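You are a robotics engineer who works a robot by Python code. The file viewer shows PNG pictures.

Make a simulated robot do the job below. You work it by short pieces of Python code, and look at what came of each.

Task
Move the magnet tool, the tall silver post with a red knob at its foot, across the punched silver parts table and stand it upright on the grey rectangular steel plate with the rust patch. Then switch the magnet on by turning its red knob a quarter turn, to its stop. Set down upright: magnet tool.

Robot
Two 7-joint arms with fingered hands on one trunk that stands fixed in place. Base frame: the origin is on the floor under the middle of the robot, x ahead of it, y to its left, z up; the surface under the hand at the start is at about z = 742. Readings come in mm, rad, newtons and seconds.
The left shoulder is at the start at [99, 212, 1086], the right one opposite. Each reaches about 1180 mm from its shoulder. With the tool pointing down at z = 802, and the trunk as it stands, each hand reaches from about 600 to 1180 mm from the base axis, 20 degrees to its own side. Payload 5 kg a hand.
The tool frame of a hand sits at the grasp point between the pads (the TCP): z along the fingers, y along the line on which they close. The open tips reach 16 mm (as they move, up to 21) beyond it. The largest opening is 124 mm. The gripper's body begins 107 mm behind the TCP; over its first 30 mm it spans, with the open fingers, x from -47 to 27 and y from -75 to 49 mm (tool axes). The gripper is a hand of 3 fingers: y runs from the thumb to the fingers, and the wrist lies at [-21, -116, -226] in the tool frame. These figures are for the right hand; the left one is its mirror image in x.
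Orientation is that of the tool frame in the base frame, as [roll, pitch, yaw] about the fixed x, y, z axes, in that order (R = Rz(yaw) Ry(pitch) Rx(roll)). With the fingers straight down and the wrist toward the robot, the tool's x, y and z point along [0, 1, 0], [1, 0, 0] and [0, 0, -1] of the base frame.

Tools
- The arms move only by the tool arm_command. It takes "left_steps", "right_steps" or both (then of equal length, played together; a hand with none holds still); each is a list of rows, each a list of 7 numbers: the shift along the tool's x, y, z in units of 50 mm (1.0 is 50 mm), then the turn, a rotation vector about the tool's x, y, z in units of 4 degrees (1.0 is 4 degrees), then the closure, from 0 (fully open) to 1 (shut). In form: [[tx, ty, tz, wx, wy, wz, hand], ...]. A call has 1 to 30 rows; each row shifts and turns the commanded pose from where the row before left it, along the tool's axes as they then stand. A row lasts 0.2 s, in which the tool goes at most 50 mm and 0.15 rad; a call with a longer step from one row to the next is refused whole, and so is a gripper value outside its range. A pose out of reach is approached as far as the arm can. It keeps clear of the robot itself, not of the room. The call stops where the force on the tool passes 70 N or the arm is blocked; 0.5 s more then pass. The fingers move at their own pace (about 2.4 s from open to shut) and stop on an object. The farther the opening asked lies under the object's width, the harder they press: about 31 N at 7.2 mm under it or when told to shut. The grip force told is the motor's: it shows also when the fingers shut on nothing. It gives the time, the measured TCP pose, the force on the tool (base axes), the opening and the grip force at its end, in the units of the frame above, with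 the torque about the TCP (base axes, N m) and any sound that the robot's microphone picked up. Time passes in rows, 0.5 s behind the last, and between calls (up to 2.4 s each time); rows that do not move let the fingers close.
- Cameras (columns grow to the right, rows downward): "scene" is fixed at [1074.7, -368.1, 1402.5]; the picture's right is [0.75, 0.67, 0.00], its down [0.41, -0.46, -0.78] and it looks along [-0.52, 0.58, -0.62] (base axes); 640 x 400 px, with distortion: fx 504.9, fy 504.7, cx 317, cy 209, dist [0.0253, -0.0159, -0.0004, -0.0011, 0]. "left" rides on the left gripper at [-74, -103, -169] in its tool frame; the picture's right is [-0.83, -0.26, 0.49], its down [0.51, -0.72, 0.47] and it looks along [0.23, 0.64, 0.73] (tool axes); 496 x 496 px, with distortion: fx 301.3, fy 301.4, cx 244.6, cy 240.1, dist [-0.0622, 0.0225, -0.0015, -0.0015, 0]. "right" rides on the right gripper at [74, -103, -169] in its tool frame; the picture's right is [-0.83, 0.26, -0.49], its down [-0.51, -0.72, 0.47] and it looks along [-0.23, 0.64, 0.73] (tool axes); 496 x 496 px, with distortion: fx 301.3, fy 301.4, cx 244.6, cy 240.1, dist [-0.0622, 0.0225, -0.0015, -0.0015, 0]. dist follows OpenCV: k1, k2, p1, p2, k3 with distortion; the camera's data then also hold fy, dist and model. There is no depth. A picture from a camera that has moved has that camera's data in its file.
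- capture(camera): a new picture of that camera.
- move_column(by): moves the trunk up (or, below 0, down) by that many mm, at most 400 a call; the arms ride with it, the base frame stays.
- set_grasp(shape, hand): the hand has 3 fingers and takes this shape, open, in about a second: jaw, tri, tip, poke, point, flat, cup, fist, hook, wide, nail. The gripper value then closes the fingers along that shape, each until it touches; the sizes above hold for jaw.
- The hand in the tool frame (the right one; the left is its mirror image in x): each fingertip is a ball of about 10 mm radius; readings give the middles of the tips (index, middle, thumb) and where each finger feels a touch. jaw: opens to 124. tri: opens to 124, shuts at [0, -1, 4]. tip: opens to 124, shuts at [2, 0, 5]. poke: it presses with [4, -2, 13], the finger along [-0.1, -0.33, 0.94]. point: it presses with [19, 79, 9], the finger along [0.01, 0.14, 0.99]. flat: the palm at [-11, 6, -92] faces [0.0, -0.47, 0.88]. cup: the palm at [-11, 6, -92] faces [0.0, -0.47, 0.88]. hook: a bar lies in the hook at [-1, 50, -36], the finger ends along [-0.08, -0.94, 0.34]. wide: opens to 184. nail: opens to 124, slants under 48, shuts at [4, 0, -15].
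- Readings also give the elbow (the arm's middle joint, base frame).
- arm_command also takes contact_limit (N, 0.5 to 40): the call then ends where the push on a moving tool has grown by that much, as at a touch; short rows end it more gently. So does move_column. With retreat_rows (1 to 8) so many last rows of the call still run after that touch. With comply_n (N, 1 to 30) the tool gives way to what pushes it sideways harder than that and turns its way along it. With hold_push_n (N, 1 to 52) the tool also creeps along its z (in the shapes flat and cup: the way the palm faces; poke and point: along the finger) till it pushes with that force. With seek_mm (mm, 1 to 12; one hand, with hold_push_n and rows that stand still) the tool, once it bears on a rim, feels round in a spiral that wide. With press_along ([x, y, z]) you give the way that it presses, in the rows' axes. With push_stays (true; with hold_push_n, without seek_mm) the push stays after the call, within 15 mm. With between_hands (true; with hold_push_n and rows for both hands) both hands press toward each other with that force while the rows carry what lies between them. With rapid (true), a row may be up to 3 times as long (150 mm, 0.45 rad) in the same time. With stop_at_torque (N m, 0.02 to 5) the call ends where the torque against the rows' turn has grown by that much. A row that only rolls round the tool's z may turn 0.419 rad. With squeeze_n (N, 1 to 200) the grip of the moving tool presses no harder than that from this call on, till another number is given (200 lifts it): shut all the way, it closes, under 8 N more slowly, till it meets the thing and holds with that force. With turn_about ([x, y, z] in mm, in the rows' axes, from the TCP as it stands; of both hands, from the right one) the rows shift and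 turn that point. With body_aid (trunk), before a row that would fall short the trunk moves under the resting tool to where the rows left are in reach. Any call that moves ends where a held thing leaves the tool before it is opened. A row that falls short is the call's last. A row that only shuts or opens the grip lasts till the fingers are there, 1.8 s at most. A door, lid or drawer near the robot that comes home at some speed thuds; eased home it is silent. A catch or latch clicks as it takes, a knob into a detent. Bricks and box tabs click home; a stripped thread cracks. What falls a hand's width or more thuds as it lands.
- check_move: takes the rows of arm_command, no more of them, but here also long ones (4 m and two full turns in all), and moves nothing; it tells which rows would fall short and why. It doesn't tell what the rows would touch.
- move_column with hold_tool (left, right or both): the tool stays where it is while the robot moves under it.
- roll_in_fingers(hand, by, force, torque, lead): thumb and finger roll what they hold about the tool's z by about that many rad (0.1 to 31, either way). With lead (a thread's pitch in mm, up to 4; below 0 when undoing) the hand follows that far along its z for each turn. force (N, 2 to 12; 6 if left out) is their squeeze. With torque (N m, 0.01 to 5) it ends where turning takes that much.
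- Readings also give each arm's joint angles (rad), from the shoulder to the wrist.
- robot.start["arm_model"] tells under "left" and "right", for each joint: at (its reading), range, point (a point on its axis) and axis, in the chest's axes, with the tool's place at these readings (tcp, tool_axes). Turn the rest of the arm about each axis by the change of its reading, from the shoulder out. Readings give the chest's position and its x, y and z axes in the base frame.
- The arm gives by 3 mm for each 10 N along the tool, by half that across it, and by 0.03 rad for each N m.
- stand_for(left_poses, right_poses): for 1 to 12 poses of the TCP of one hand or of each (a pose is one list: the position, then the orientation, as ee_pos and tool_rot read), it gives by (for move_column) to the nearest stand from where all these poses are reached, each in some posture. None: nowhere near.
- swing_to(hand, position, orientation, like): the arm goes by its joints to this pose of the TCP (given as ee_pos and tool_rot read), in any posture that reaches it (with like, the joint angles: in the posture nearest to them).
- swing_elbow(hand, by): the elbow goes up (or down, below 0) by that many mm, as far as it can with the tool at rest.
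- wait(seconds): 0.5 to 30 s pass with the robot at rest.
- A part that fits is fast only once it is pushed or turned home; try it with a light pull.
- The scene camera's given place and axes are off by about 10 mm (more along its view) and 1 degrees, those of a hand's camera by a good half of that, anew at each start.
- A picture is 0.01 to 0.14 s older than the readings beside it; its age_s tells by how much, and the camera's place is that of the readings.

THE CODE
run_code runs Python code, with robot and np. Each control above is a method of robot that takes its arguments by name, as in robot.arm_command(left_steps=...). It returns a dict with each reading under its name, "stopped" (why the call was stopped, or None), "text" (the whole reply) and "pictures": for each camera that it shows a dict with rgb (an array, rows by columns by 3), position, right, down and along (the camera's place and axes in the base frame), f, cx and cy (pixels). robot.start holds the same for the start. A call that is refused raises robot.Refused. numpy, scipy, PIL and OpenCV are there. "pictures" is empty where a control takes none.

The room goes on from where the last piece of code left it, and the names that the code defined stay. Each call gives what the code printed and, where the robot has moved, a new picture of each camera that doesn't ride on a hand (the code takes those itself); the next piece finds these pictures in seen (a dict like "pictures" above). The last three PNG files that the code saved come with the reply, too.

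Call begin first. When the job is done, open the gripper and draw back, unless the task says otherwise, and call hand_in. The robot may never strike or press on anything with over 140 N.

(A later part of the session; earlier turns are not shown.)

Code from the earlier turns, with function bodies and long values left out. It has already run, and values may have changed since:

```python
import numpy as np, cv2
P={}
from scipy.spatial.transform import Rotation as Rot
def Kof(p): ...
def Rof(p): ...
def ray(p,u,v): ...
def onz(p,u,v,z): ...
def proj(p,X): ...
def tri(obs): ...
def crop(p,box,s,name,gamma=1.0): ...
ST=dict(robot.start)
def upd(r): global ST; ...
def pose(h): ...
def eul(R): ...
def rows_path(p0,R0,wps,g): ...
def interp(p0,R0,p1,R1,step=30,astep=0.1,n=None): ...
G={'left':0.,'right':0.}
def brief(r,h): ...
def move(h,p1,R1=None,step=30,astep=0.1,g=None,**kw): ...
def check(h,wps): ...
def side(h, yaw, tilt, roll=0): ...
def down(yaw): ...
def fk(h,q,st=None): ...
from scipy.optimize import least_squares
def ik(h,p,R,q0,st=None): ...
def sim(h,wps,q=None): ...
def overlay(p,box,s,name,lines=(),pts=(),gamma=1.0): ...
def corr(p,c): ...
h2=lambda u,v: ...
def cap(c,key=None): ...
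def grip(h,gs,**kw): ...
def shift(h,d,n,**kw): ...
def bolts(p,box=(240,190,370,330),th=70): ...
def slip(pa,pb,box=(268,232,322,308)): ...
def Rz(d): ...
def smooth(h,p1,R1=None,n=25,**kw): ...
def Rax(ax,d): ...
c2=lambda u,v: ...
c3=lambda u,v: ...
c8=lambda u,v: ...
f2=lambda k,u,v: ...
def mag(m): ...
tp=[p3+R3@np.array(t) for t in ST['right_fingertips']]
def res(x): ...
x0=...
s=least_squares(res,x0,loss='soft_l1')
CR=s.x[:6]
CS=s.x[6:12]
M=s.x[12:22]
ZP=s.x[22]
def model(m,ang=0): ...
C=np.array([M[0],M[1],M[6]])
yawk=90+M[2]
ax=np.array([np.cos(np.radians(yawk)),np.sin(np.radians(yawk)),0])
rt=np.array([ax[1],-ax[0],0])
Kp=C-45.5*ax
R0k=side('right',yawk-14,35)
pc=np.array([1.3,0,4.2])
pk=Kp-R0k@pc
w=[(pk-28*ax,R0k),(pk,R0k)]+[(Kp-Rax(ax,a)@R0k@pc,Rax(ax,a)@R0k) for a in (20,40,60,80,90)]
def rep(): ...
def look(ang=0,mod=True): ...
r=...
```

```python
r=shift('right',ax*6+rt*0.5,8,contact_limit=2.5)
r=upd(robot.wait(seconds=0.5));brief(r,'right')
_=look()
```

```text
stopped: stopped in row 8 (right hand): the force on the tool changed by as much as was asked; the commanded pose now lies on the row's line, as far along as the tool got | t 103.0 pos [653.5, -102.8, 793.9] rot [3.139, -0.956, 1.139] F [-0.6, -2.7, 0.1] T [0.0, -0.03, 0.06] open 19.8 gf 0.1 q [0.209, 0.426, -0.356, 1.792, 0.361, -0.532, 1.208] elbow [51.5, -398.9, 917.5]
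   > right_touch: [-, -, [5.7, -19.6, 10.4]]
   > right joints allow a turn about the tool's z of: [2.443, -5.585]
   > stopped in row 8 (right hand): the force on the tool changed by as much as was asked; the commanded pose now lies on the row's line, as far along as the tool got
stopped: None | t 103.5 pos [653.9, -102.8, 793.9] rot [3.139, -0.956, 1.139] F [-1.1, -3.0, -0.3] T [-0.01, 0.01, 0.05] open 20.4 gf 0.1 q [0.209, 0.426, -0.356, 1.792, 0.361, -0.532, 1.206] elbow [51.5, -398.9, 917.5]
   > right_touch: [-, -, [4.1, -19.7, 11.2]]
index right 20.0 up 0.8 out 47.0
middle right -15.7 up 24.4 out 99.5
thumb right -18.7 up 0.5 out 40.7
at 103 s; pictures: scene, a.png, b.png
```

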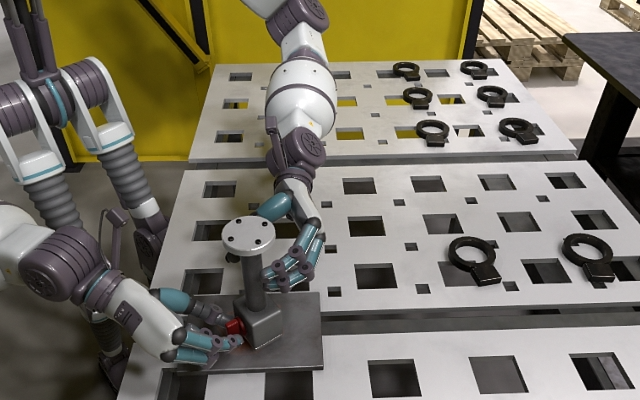

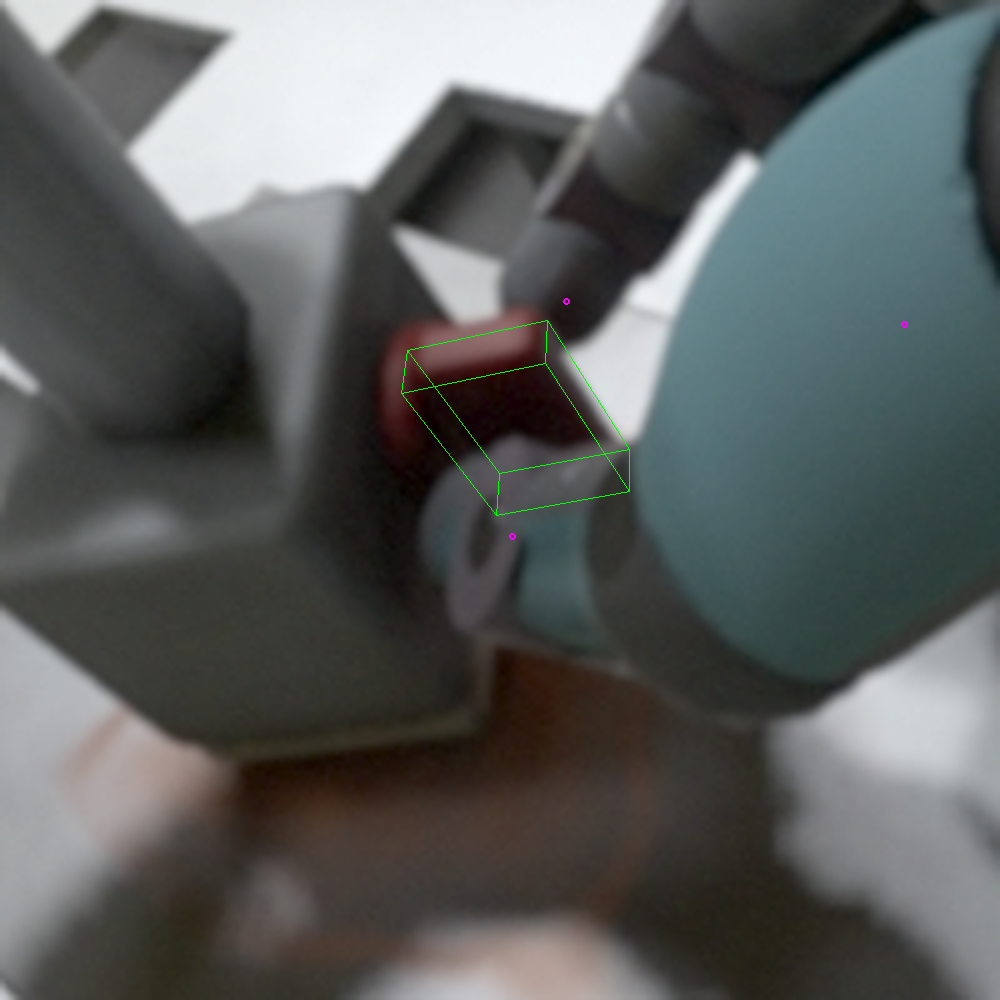

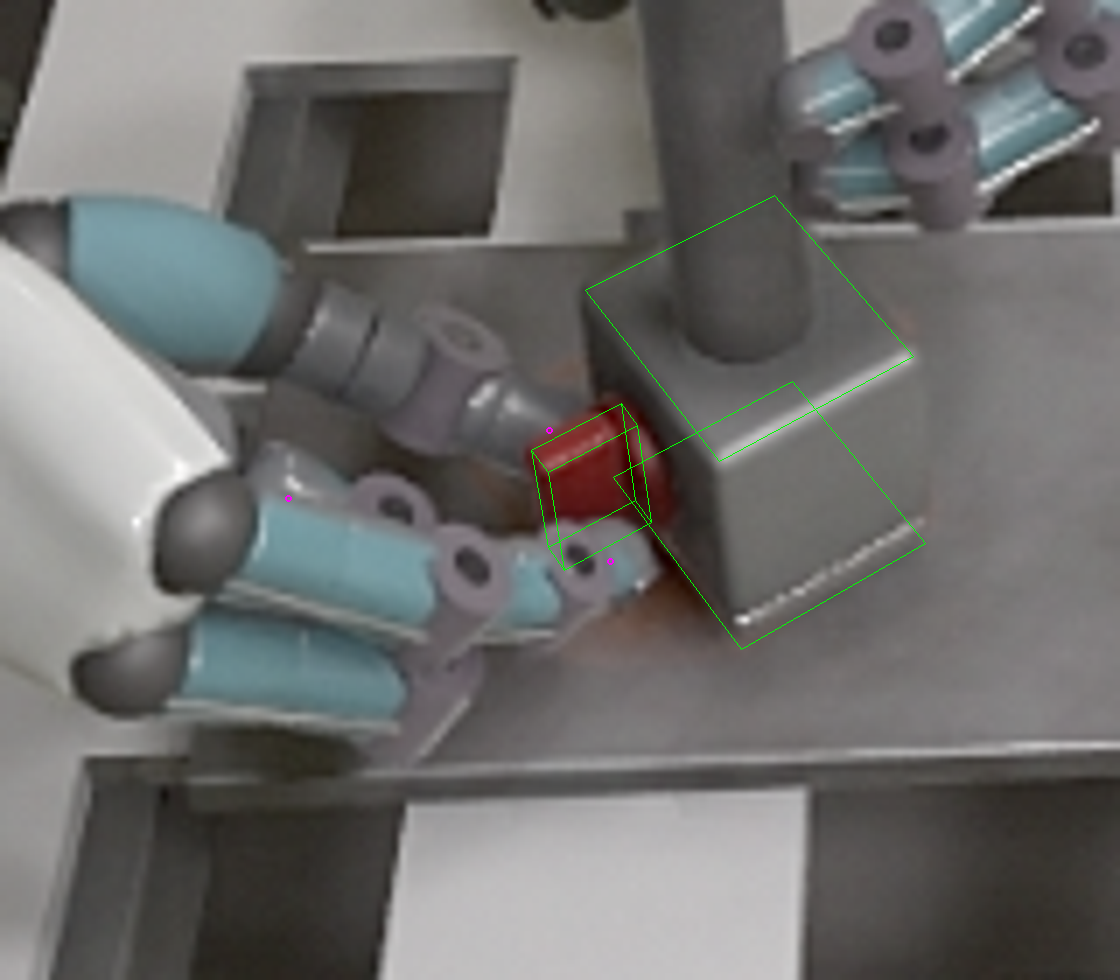

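```python
r=shift('right',-ax*1.2,2)
r=grip('right',[0.87,0.9,0.92,0.94,0.96,0.98,1,1,1])
_=look()
```

```text
stopped: None | t 104.0 pos [653.9, -103.8, 793.5] rot [3.139, -0.956, 1.139] F [-1.6, -1.6, 0.1] T [-0.01, 0.01, 0.05] open 17.8 gf 0.1 q [0.209, 0.428, -0.356, 1.792, 0.363, -0.531, 1.206] elbow [52.5, -400.0, 916.3]
   > right_touch: [-, -, [4.5, -20.2, 11.6]]
   > right joints allow a turn about the tool's z of: [2.443, -5.585]
stopped: None | t 107.2 pos [654.6, -102.6, 793.9] rot [-3.132, -0.956, 1.128] F [-1.0, -0.2, 0.6] T [0.01, 0.17, 0.32] open 9.0 gf 28.7 q [0.209, 0.426, -0.354, 1.794, 0.363, -0.538, 1.21] elbow [57.9, -397.2, 918.1]
   > right_touch: [[3.7, 3.9, 3.0], -, [0.9, -14.6, 12.0]]
   > right joints allow a turn about the tool's z of: [2.443, -5.585]
[[4.6, 10.1, 3.7], [-12.8, -2.8, -71.7], [-2.4, -13.5, 2.9]]
index right 12.5 up 3.5 out 44.2
middle right -16.9 up 32.9 out 110.8
thumb right -11.6 up -1.6 out 43.2
at 107 s; pictures: scene, a.png, b.png
```

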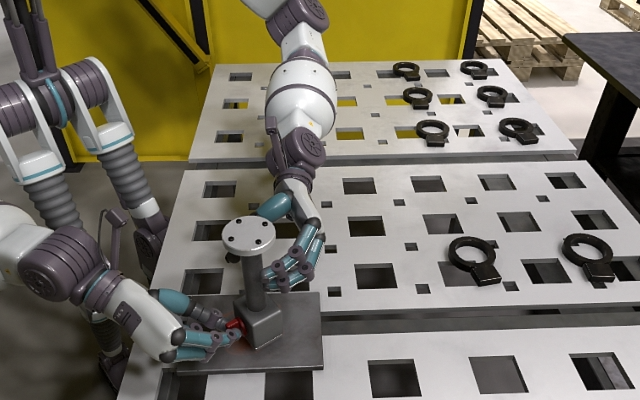

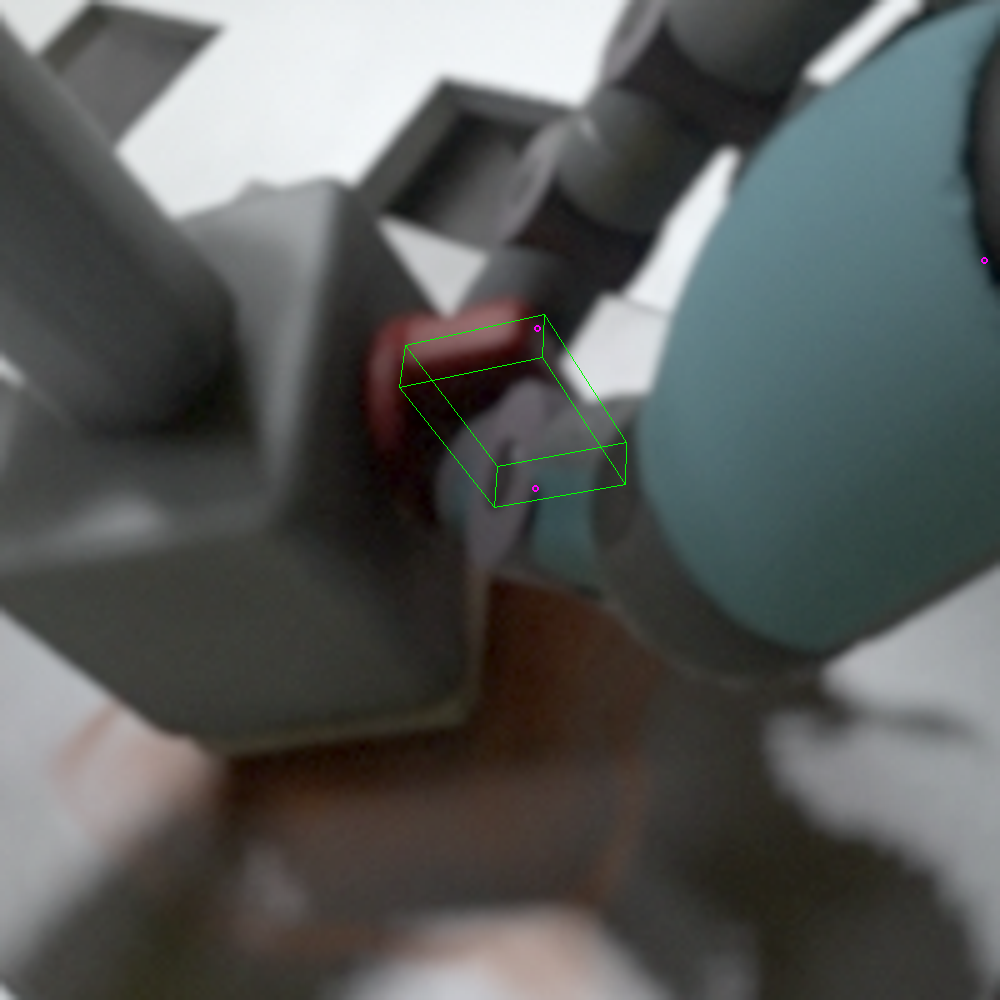

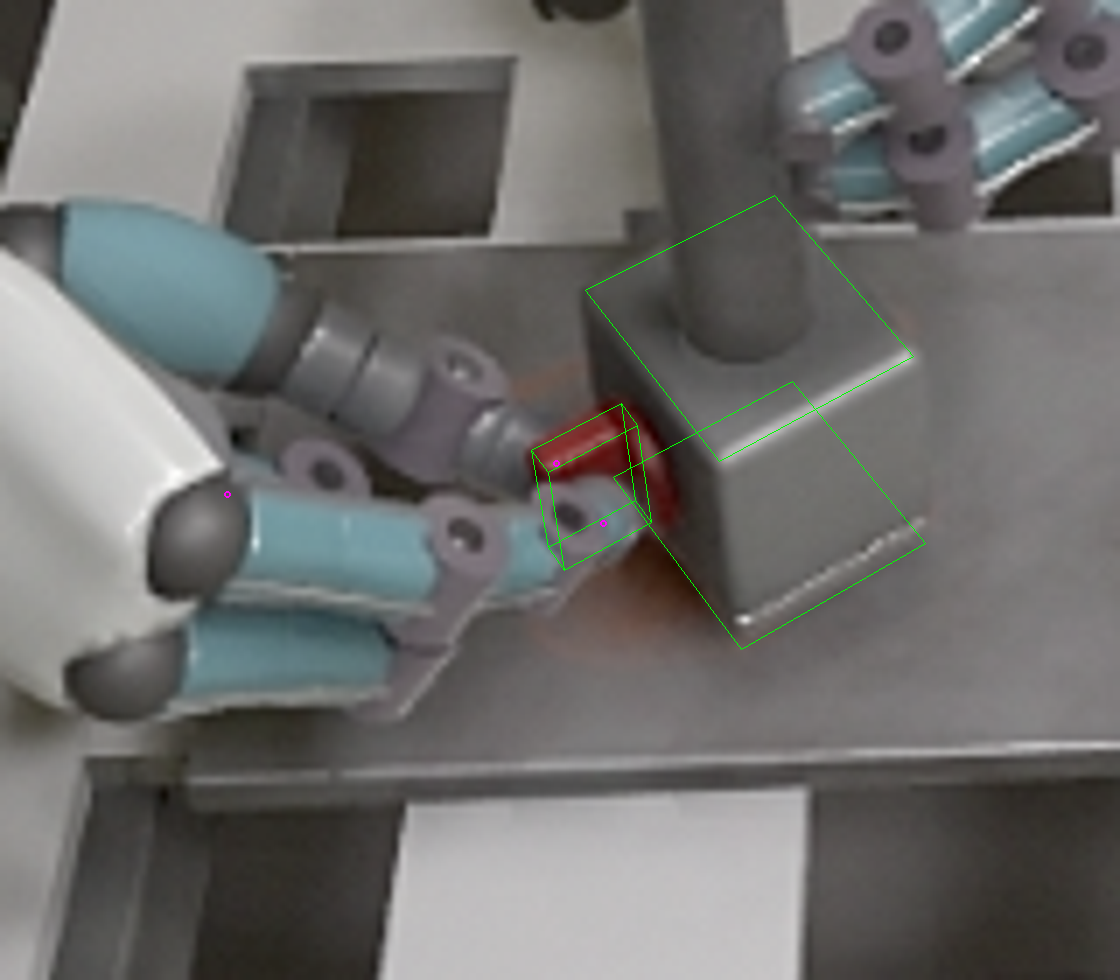

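```python
p0,R0=pose('right');AXT=R0.T@ax;PT=R0.T@(C-44*ax-p0);print(AXT,PT);Rstart=R0.copy()
PT=np.array([1.3,-0.8,3.6])
def turn(deg,n,**kw):
    w=AXT*np.radians(deg/n);dR=Rot.from_rotvec(w).as_matrix();t=PT-dR@PT
    row=[*map(float,t/50),*map(float,w/np.radians(4)),G['right']]
    r=upd(robot.arm_command(right_steps=[row]*n,**kw));brief(r,'right')
    ang=np.degrees(Rot.from_matrix(pose('right')[1]@Rstart.T).as_rotvec()@ax)
    print('hand angle %.1f  torque about axis %.2f'%(ang,np.array(r['right_torque'])@ax),'tips',r['right_fingertips']);return r
r=turn(12,8,stop_at_torque=0.5)
if not r['stopped']: r=turn(12,8,stop_at_torque=0.3)
_=look(0)
```

```text
[ 0.559 -0.237  0.794] [ 0.079 -2.081  3.501]
stopped: None | t 109.1 pos [654.6, -103.4, 794.7] rot [-2.821, -0.878, 0.881] F [-0.7, -2.5, 0.2] T [-0.1, -0.08, 0.1] open 8.1 gf 30.9 q [0.276, 0.45, -0.368, 1.799, 0.489, -0.754, 1.257] elbow [84.8, -405.7, 924.0]
   > right_touch: [[3.2, 2.4, 3.3], -, [0.1, -11.3, 8.1]]
   > right joints allow a turn about the tool's z of: [2.269, -5.934]
hand angle 11.7  torque about axis -0.10 tips [[4.8, 8.7, 2.5], [-12.6, -2.2, -72.0], [-3.0, -13.0, 3.5]]
stopped: None | t 111.3 pos [654.3, -103.3, 794.7] rot [-2.567, -0.765, 0.696] F [-1.9, -1.1, 0.3] T [-0.02, -0.07, 0.18] open 7.8 gf 31.1 q [0.353, 0.463, -0.379, 1.77, 0.623, -0.956, 1.297] elbow [116.7, -411.4, 929.2]
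   > right_touch: [[2.1, 3.8, 3.5], -, [-0.9, -9.8, 7.3]]
   > right joints allow a turn about the tool's z of: [2.094, -0.698]
hand angle 23.5  torque about axis -0.07 tips [[3.3, 9.1, 3.1], [-12.6, -2.2, -72.0], [-2.9, -14.8, 2.4]]
index right 10.6 up -0.4 out 45.9
middle right -2.4 up 38.5 out 111.8
thumb right -13.4 up 5.1 out 44.3
at 111 s; pictures: scene, a.png, b.png
```

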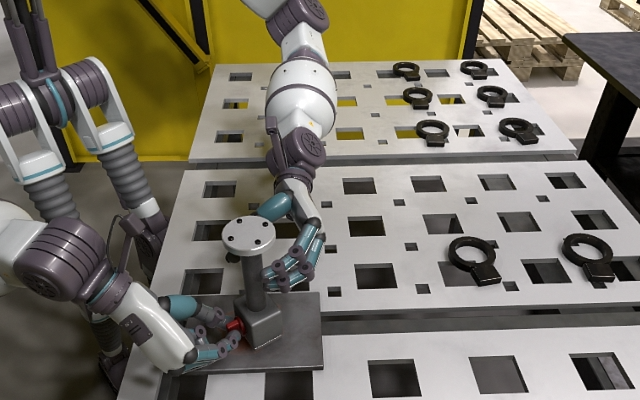

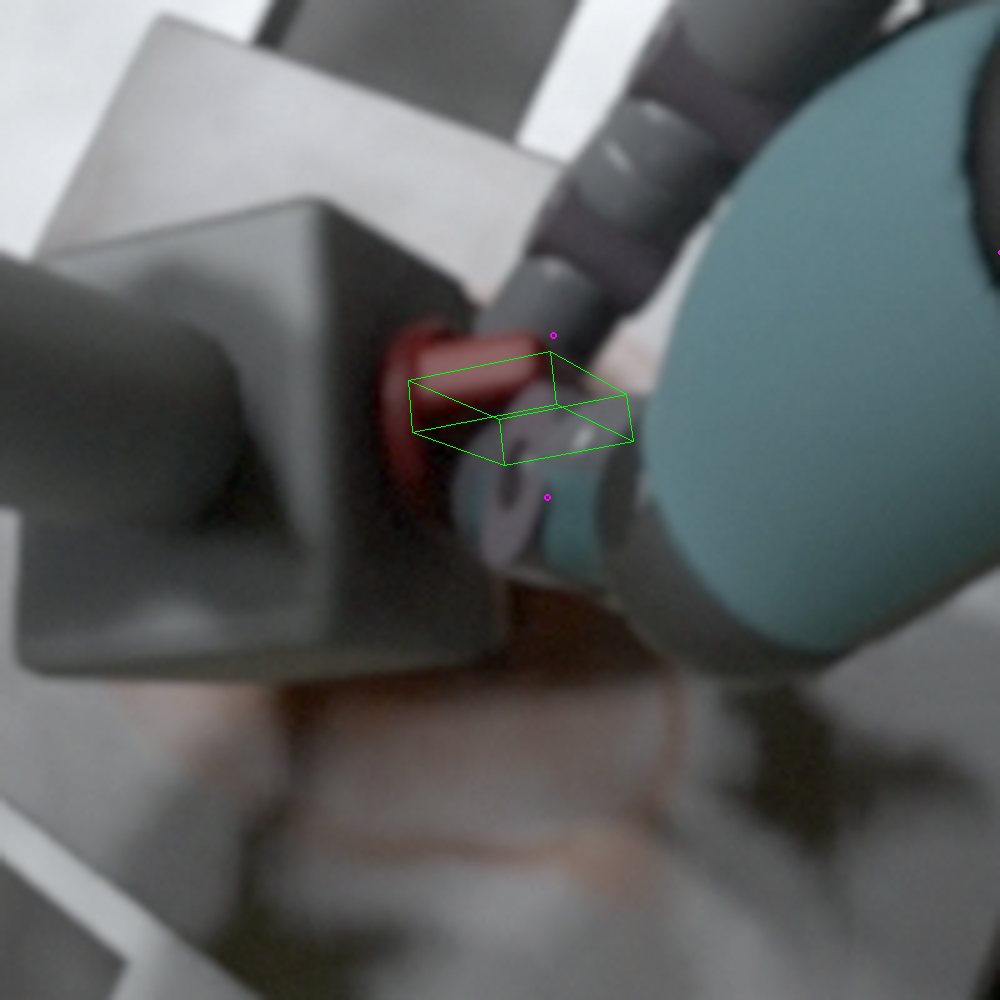

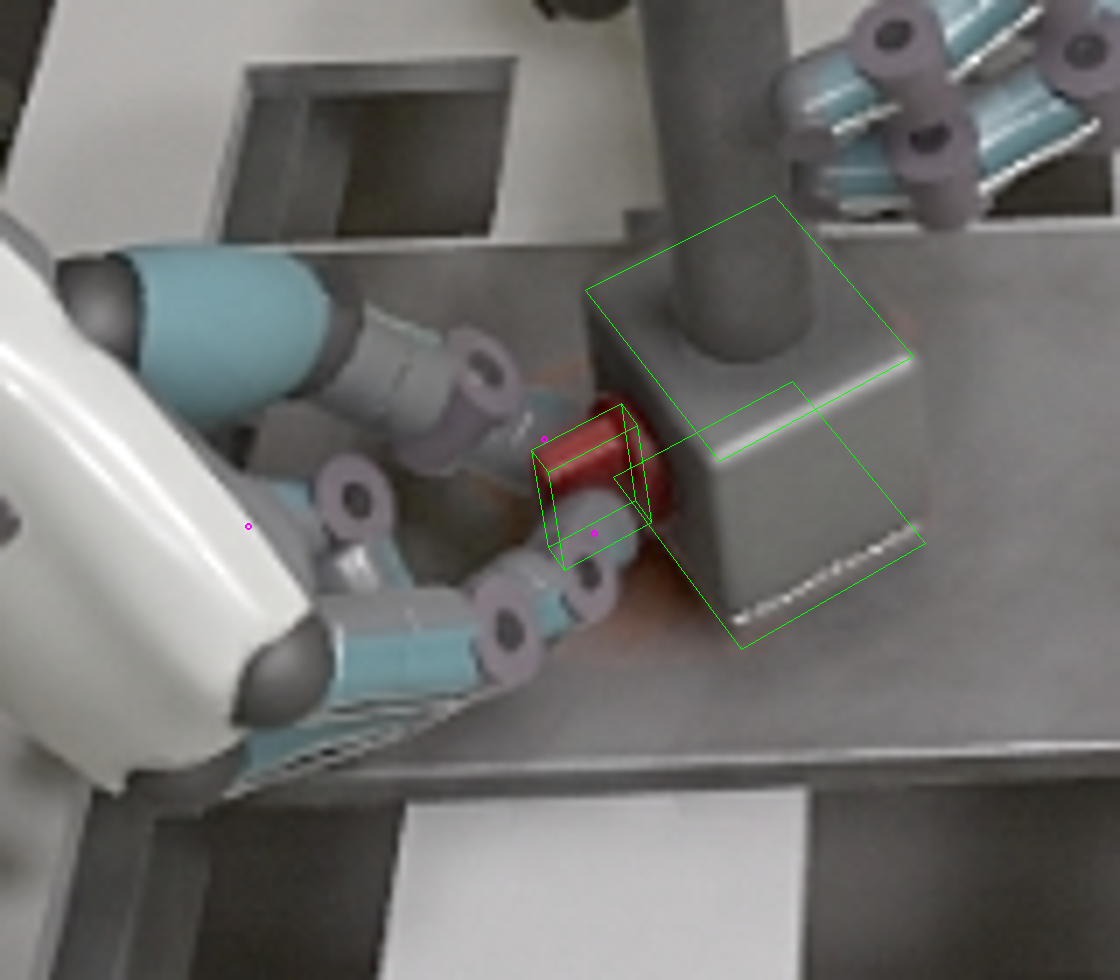

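```python
r=turn(16,10,stop_at_torque=0.3)
if not r['stopped']: r=turn(16,10,stop_at_torque=0.3)
_=look(42)
```

```text
stopped: None | t 113.7 pos [653.7, -103.6, 792.7] rot [-2.31, -0.568, 0.535] F [-2.3, -1.2, 0.1] T [0.07, -0.08, 0.29] open 7.6 gf 31.3 q [0.457, 0.454, -0.384, 1.688, 0.787, -1.206, 1.354] elbow [159.3, -406.5, 943.4]
   > right_touch: [[2.2, 4.2, 3.7], -, [1.4, -11.8, 8.7]]
   > right joints allow a turn about the tool's z of: [2.094, -3.665]
hand angle 39.6  torque about axis -0.06 tips [[2.9, 9.7, 3.9], [-12.6, -2.2, -72.0], [-1.2, -13.4, 2.5]]
stopped: None | t 116.1 pos [653.3, -102.5, 792.8] rot [-2.111, -0.352, 0.447] F [-4.1, -0.3, 0.8] T [0.17, -0.08, 0.28] open 7.1 gf 30.8 q [0.564, 0.435, -0.396, 1.555, 0.946, -1.417, 1.408] elbow [201.6, -400.2, 952.2]
   > right_touch: [[1.9, 4.2, 3.1], -, [3.3, -12.4, 9.7]]
   > right joints allow a turn about the tool's z of: [2.094, -2.793]
hand angle 55.6  torque about axis -0.05 tips [[2.9, 9.7, 3.9], [-12.6, -2.2, -72.0], [0.1, -13.4, 3.1]]
index right 6.1 up -7.8 out 45.0
middle right 16.1 up 33.0 out 111.1
thumb right -8.3 up 10.2 out 41.8
at 116 s; pictures: scene, a.png, b.png
```

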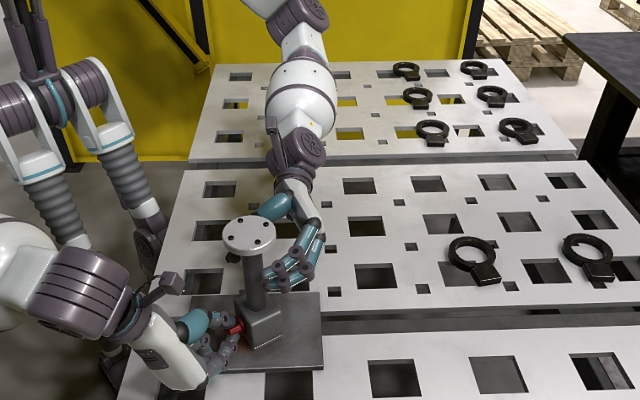

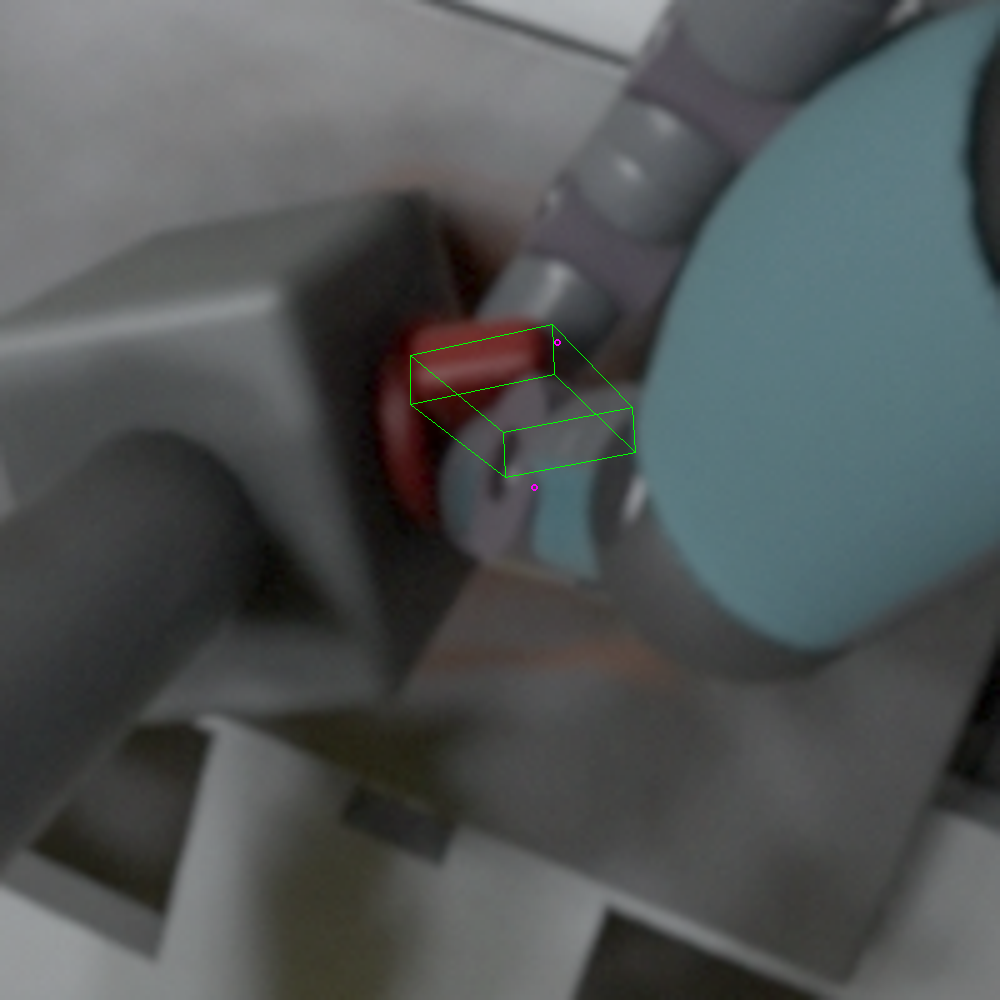

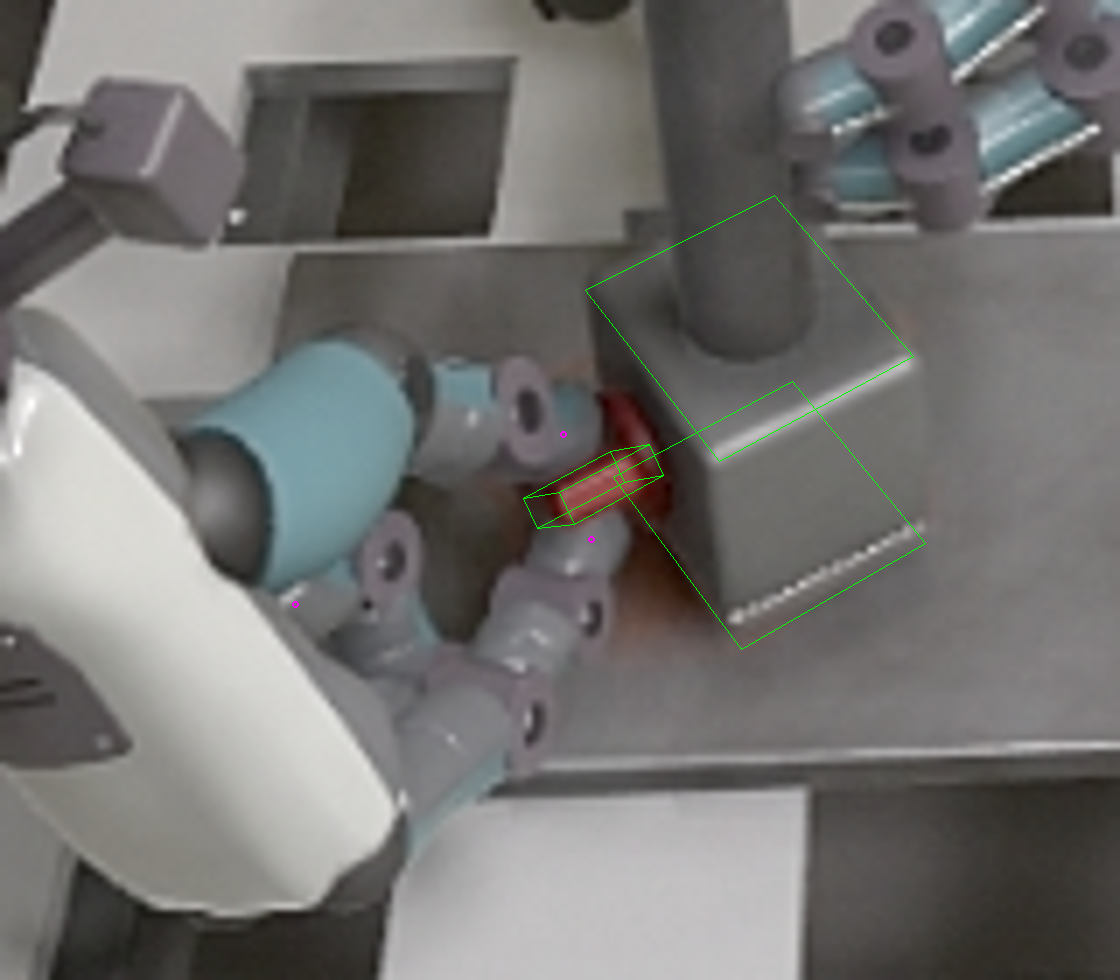

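```python
def flange(s):
    g=cv2.cvtColor(s['rgb'],cv2.COLOR_RGB2GRAY).astype(np.float32);g0=cv2.cvtColor(P['scene6']['rgb'],cv2.COLOR_RGB2GRAY).astype(np.float32)
    t=cv2.resize(g0[219:247,226:270],None,fx=8,fy=8,interpolation=cv2.INTER_CUBIC);w=cv2.resize(g[207:259,214:282],None,fx=8,fy=8,interpolation=cv2.INTER_CUBIC)
    _,mx,_,l=cv2.minMaxLoc(cv2.matchTemplate(w,t,cv2.TM_CCOEFF_NORMED));return (l[0]/8-12,l[1]/8-12,round(mx,2))
print(flange(seen['scene']))
r=grip('right',[1,1,1,1],squeeze_n=12)
print(flange(cap('scene')))
r=shift('right',[-1,0,0],3)
p,s=look(42);print(flange(s))
```

```text
(0.625, -0.25, 0.87)
stopped: None | t 117.3 pos [654.0, -103.5, 794.6] rot [-2.112, -0.351, 0.441] F [-3.3, -0.7, 0.5] T [0.09, -0.05, 0.18] open 10.6 gf 12.3 q [0.565, 0.435, -0.398, 1.555, 0.942, -1.419, 1.414] elbow [206.1, -400.4, 953.3]
   > right_touch: [[1.3, 4.0, 3.3], -, [4.0, -12.6, 11.4]]
   > right joints allow a turn about the tool's z of: [2.094, -2.793]
[[3.2, 11.9, 4.1], [-12.6, -2.2, -72.0], [0.1, -13.4, 3.1]]
(0.875, -0.125, 0.89)
stopped: None | t 118.0 pos [654.1, -103.5, 794.6] rot [-2.116, -0.352, 0.443] F [-1.3, 0.0, -0.1] T [0.07, -0.12, 0.14] open 9.6 gf 12.3 q [0.564, 0.435, -0.398, 1.559, 0.941, -1.417, 1.415] elbow [208.2, -400.9, 955.6]
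   > right_touch: [[2.4, 4.8, 4.4], -, [3.5, -13.2, 11.3]]
   > right joints allow a turn about the tool's z of: [2.094, -2.793]
index right 8.4 up -7.8 out 46.1
middle right 16.7 up 35.1 out 111.9
thumb right -7.2 up 11.8 out 42.7
(0.875, -0.125, 0.89)
at 118 s; pictures: scene, a.png, b.png
```

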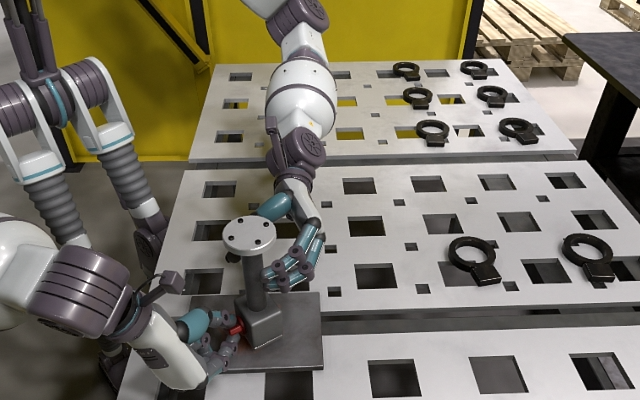

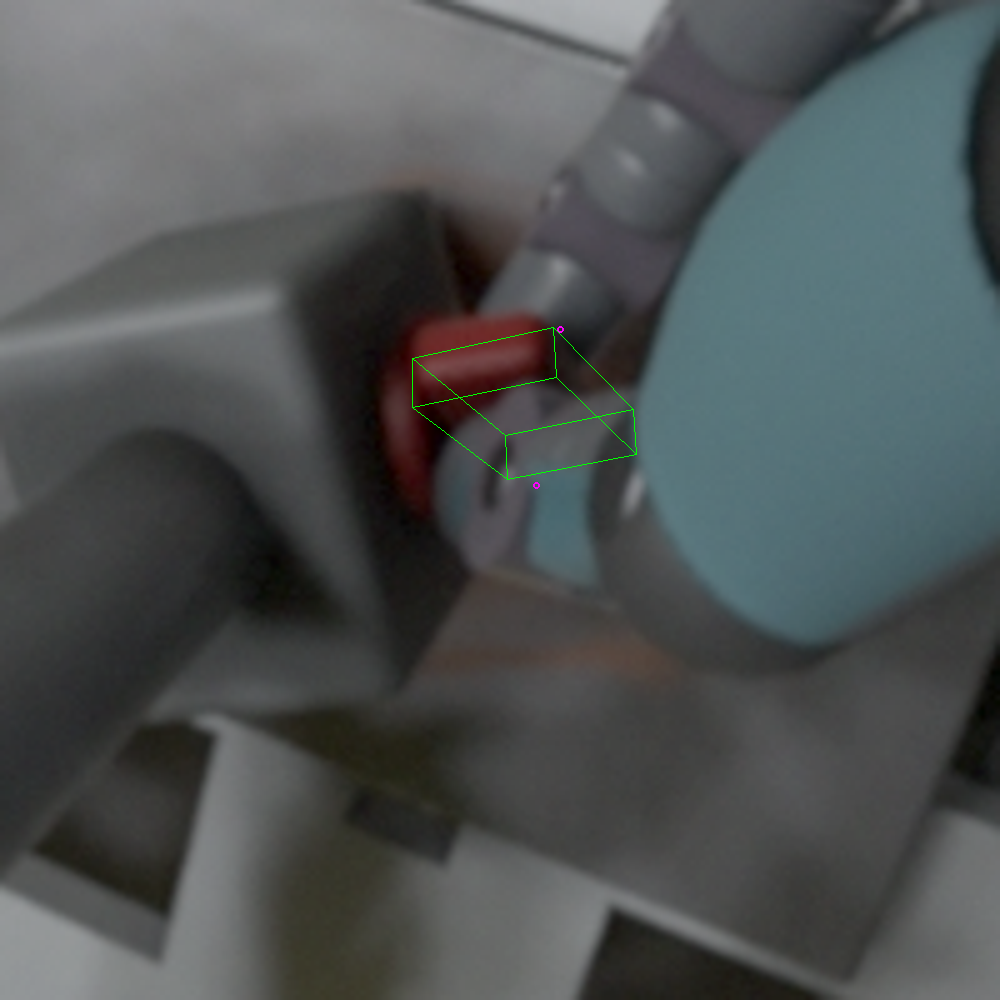

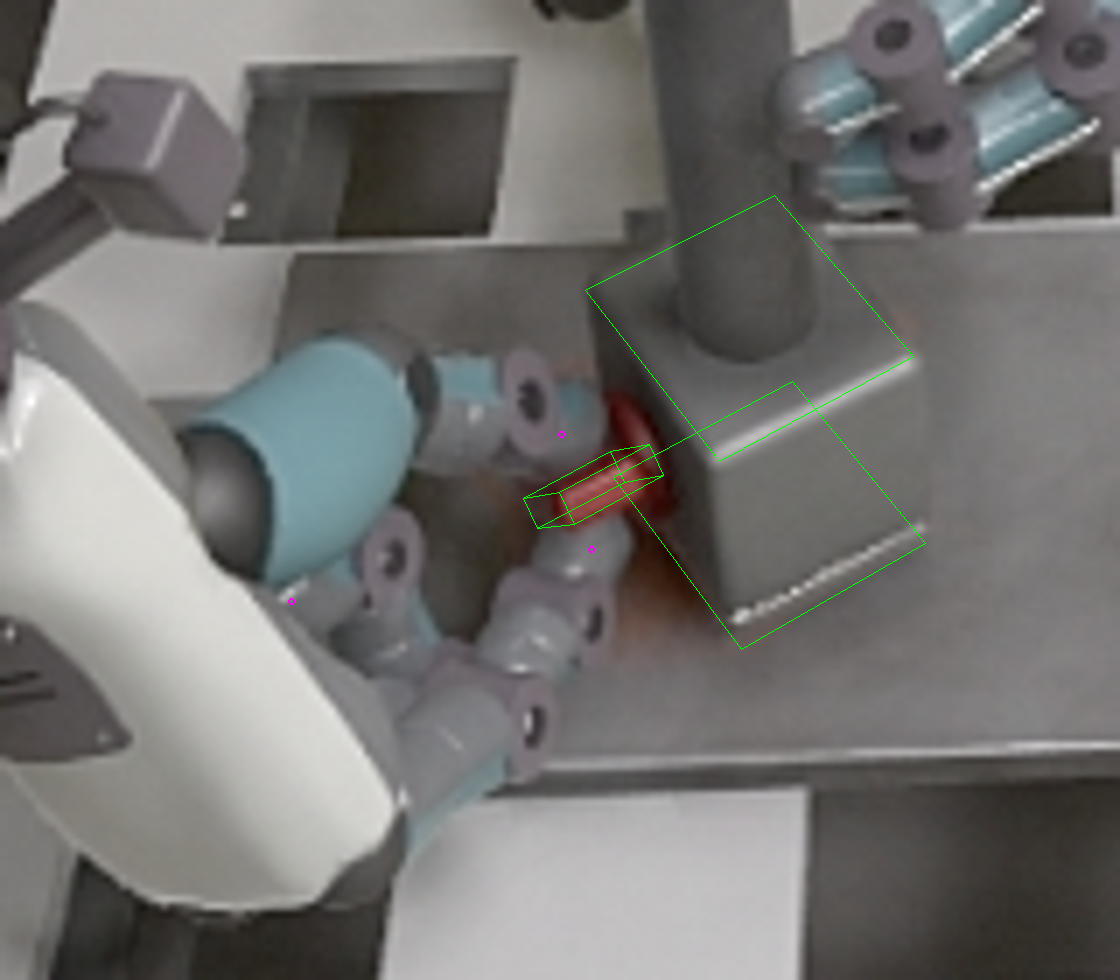

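```python
for i in range(3):
    r=turn(7,6,contact_limit=3,stop_at_torque=0.25)
    if r['stopped'] or r['right_force'][2]>3: break
p,s=look(62);print(flange(s))
pl_=cap('left');crop(pl_,(0,200,300,496),4,'c.png',0.7)
```

```text
stopped: None | t 119.9 pos [654.1, -103.7, 794.1] rot [-2.038, -0.252, 0.425] F [1.2, 0.6, -0.4] T [0.07, -0.05, 0.15] open 9.7 gf 12.3 q [0.609, 0.417, -0.398, 1.482, 1.002, -1.504, 1.431] elbow [226.3, -392.9, 958.8]
   > right_touch: [[2.6, 4.8, 3.7], -, [4.8, -13.0, 12.2]]
   > right joints allow a turn about the tool's z of: [1.745, -2.793]
hand angle 62.6  torque about axis -0.04 tips [[3.2, 11.9, 4.1], [-12.6, -2.2, -72.0], [0.1, -13.2, 3.0]]
stopped: None | t 121.4 pos [652.6, -102.3, 793.8] rot [-1.969, -0.159, 0.405] F [4.0, 1.4, -0.1] T [0.12, -0.09, 0.07] open 9.9 gf 11.8 q [0.649, 0.4, -0.398, 1.407, 1.056, -1.585, 1.452] elbow [239.4, -382.7, 964.3]
   > right_touch: [[1.0, 6.1, 4.0], -, [4.6, -13.2, 11.3]]
   > right joints allow a turn about the tool's z of: [1.571, -2.618]
hand angle 69.2  torque about axis -0.07 tips [[3.2, 11.9, 4.1], [-12.6, -2.2, -72.0], [0.1, -13.2, 3.0]]
stopped: stopped in row 3 (right hand): the force on the tool changed by as much as was asked; the commanded pose now lies on the row's line, as far along as the tool got | t 122.5 pos [652.9, -102.4, 793.7] rot [-1.948, -0.135, 0.407] F [-0.5, -0.6, -0.5] T [0.07, -0.01, 0.05] open 10.0 gf 12.4 q [0.661, 0.394, -0.398, 1.382, 1.068, -1.604, 1.449] elbow [245.8, -382.0, 967.7]
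   > right_touch: [[1.6, 4.8, 4.4], -, [4.4, -12.3, 11.4]]
   > right joints allow a turn about the tool's z of: [1.396, -2.618]
   > stopped in row 3 (right hand): the force on the tool changed by as much as was asked; the commanded pose now lies on the row's line, as far along as the tool got
hand angle 71.0  torque about axis 0.00 tips [[3.2, 11.9, 4.1], [-12.6, -2.2, -72.0], [0.1, -13.2, 3.0]]
index right 4.0 up -10.3 out 45.2
middle right 23.6 up 28.4 out 111.2
thumb right -5.9 up 12.8 out 41.9
(0.875, -0.125, 0.88)
at 123 s; pictures: scene, a.png, b.png, c.png
```

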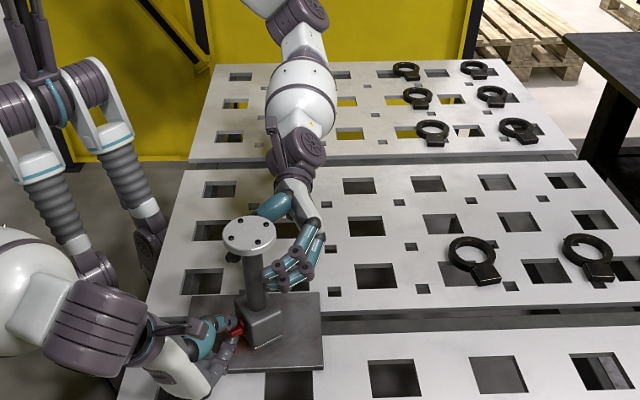

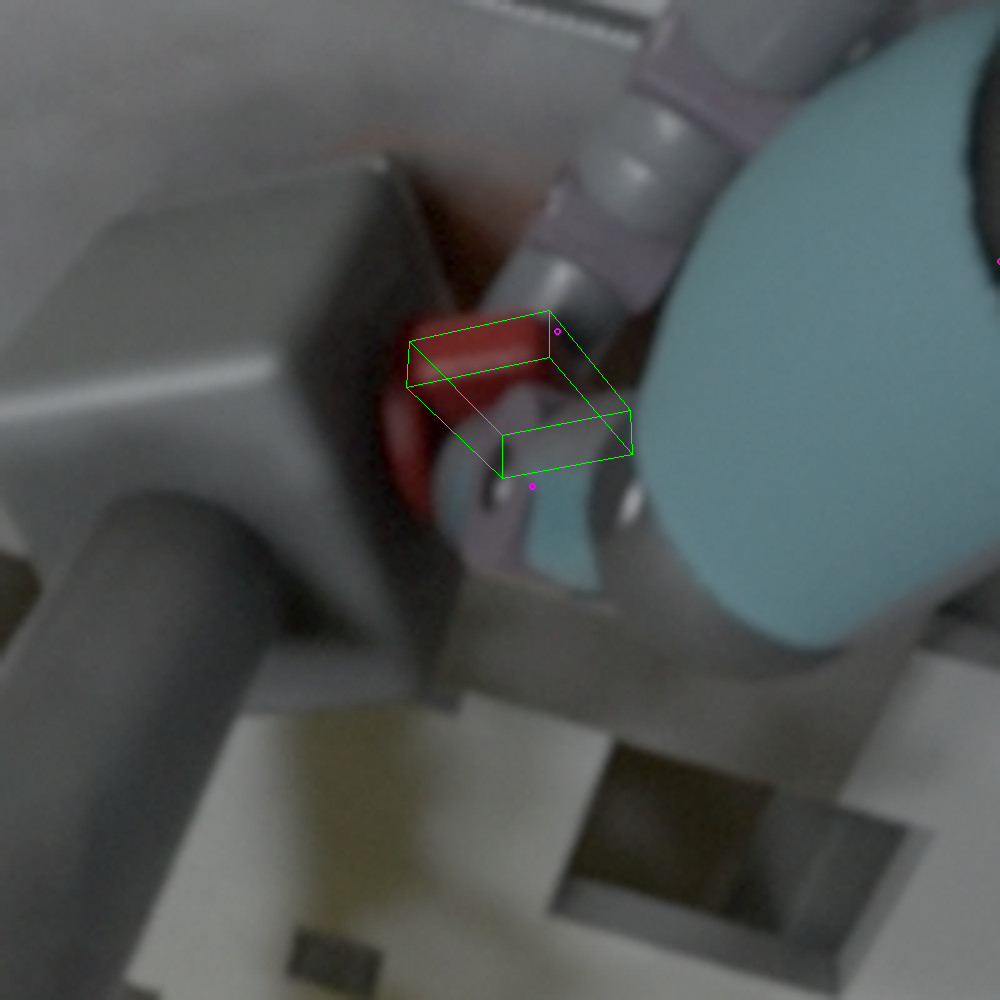

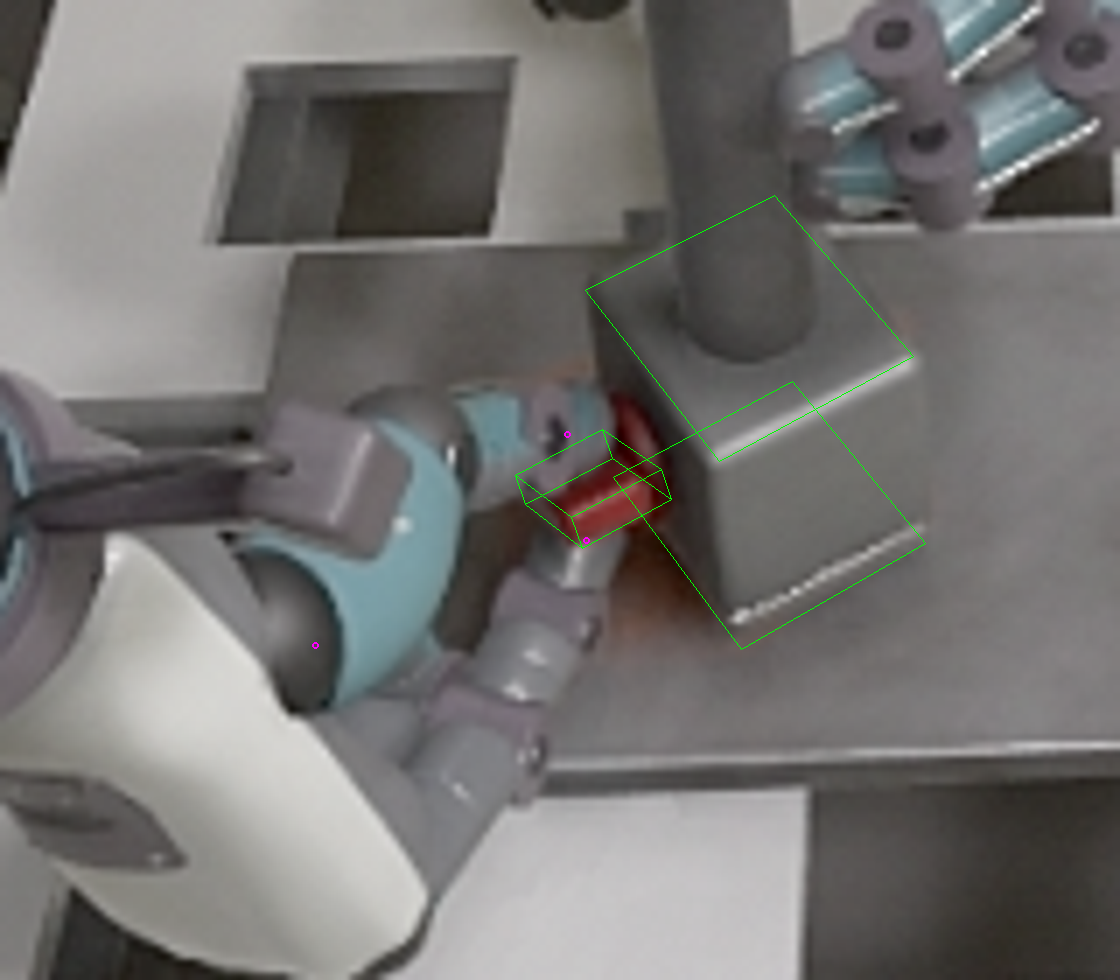

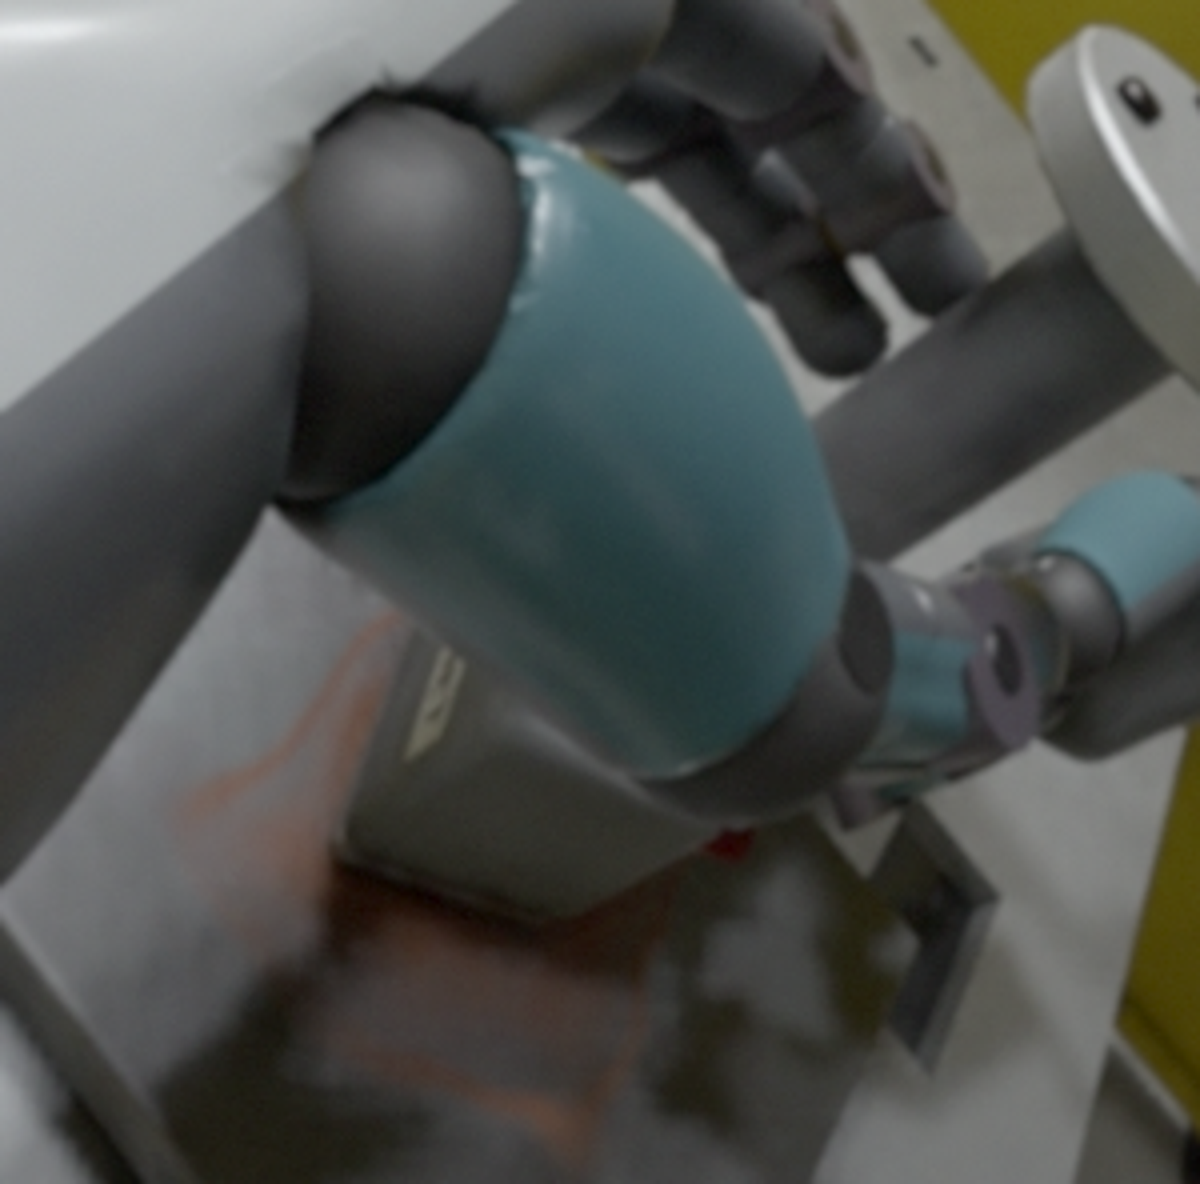

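```python
r=grip('right',[0.92,0.9,0.88,0.86,0.85,0.85])
r=shift('right',-ax*30+[0,0,2],10,contact_limit=5)
if not r['stopped']:
    Rp=side('right',yawk-5,45,0)
    r=smooth('right',C-85*ax+[0,0,35],Rax(ax,25)@Rp,n=16)
p,s=look(56);print(flange(s));P['right4']=p;P['scene9']=s
```

```text
stopped: None | t 124.3 pos [653.0, -102.4, 793.7] rot [-1.952, -0.135, 0.403] F [-0.2, 0.1, 1.5] T [0.02, 0.0, -0.01] open 17.5 gf 0.1 q [0.661, 0.394, -0.4, 1.382, 1.066, -1.604, 1.454] elbow [245.8, -382.0, 967.7]
   > right joints allow a turn about the tool's z of: [1.396, -2.618]
[[3.2, 15.5, 5.9], [-12.6, -2.2, -72.0], [1.0, -18.9, 2.5]]
stopped: None | t 126.7 pos [649.0, -132.1, 796.5] rot [-1.952, -0.135, 0.403] F [-0.2, 0.4, 0.3] T [0.03, 0.02, -0.02] open 19.2 gf 0.0 q [0.648, 0.429, -0.375, 1.393, 1.089, -1.618, 1.429] elbow [237.8, -401.3, 965.0]
   > right joints allow a turn about the tool's z of: [1.396, -2.618]
stopped: None | t 130.2 pos [644.3, -137.6, 827.6] rot [-2.576, -0.661, 0.913] F [0.3, 0.3, -0.4] T [0.02, 0.01, -0.03] open 19.2 gf 0.1 q [0.438, 0.548, -0.363, 1.77, 0.843, -1.14, 1.073] elbow [150.7, -449.9, 960.3]
   > right joints allow a turn about the tool's z of: [2.269, -3.491]
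index right 14.7 up 25.0 out 79.6
middle right 3.5 up 67.4 out 132.5
thumb right -21.0 up 42.1 out 79.7
(0.875, -0.125, 0.88)
at 130 s; pictures: scene, a.png, b.png
```

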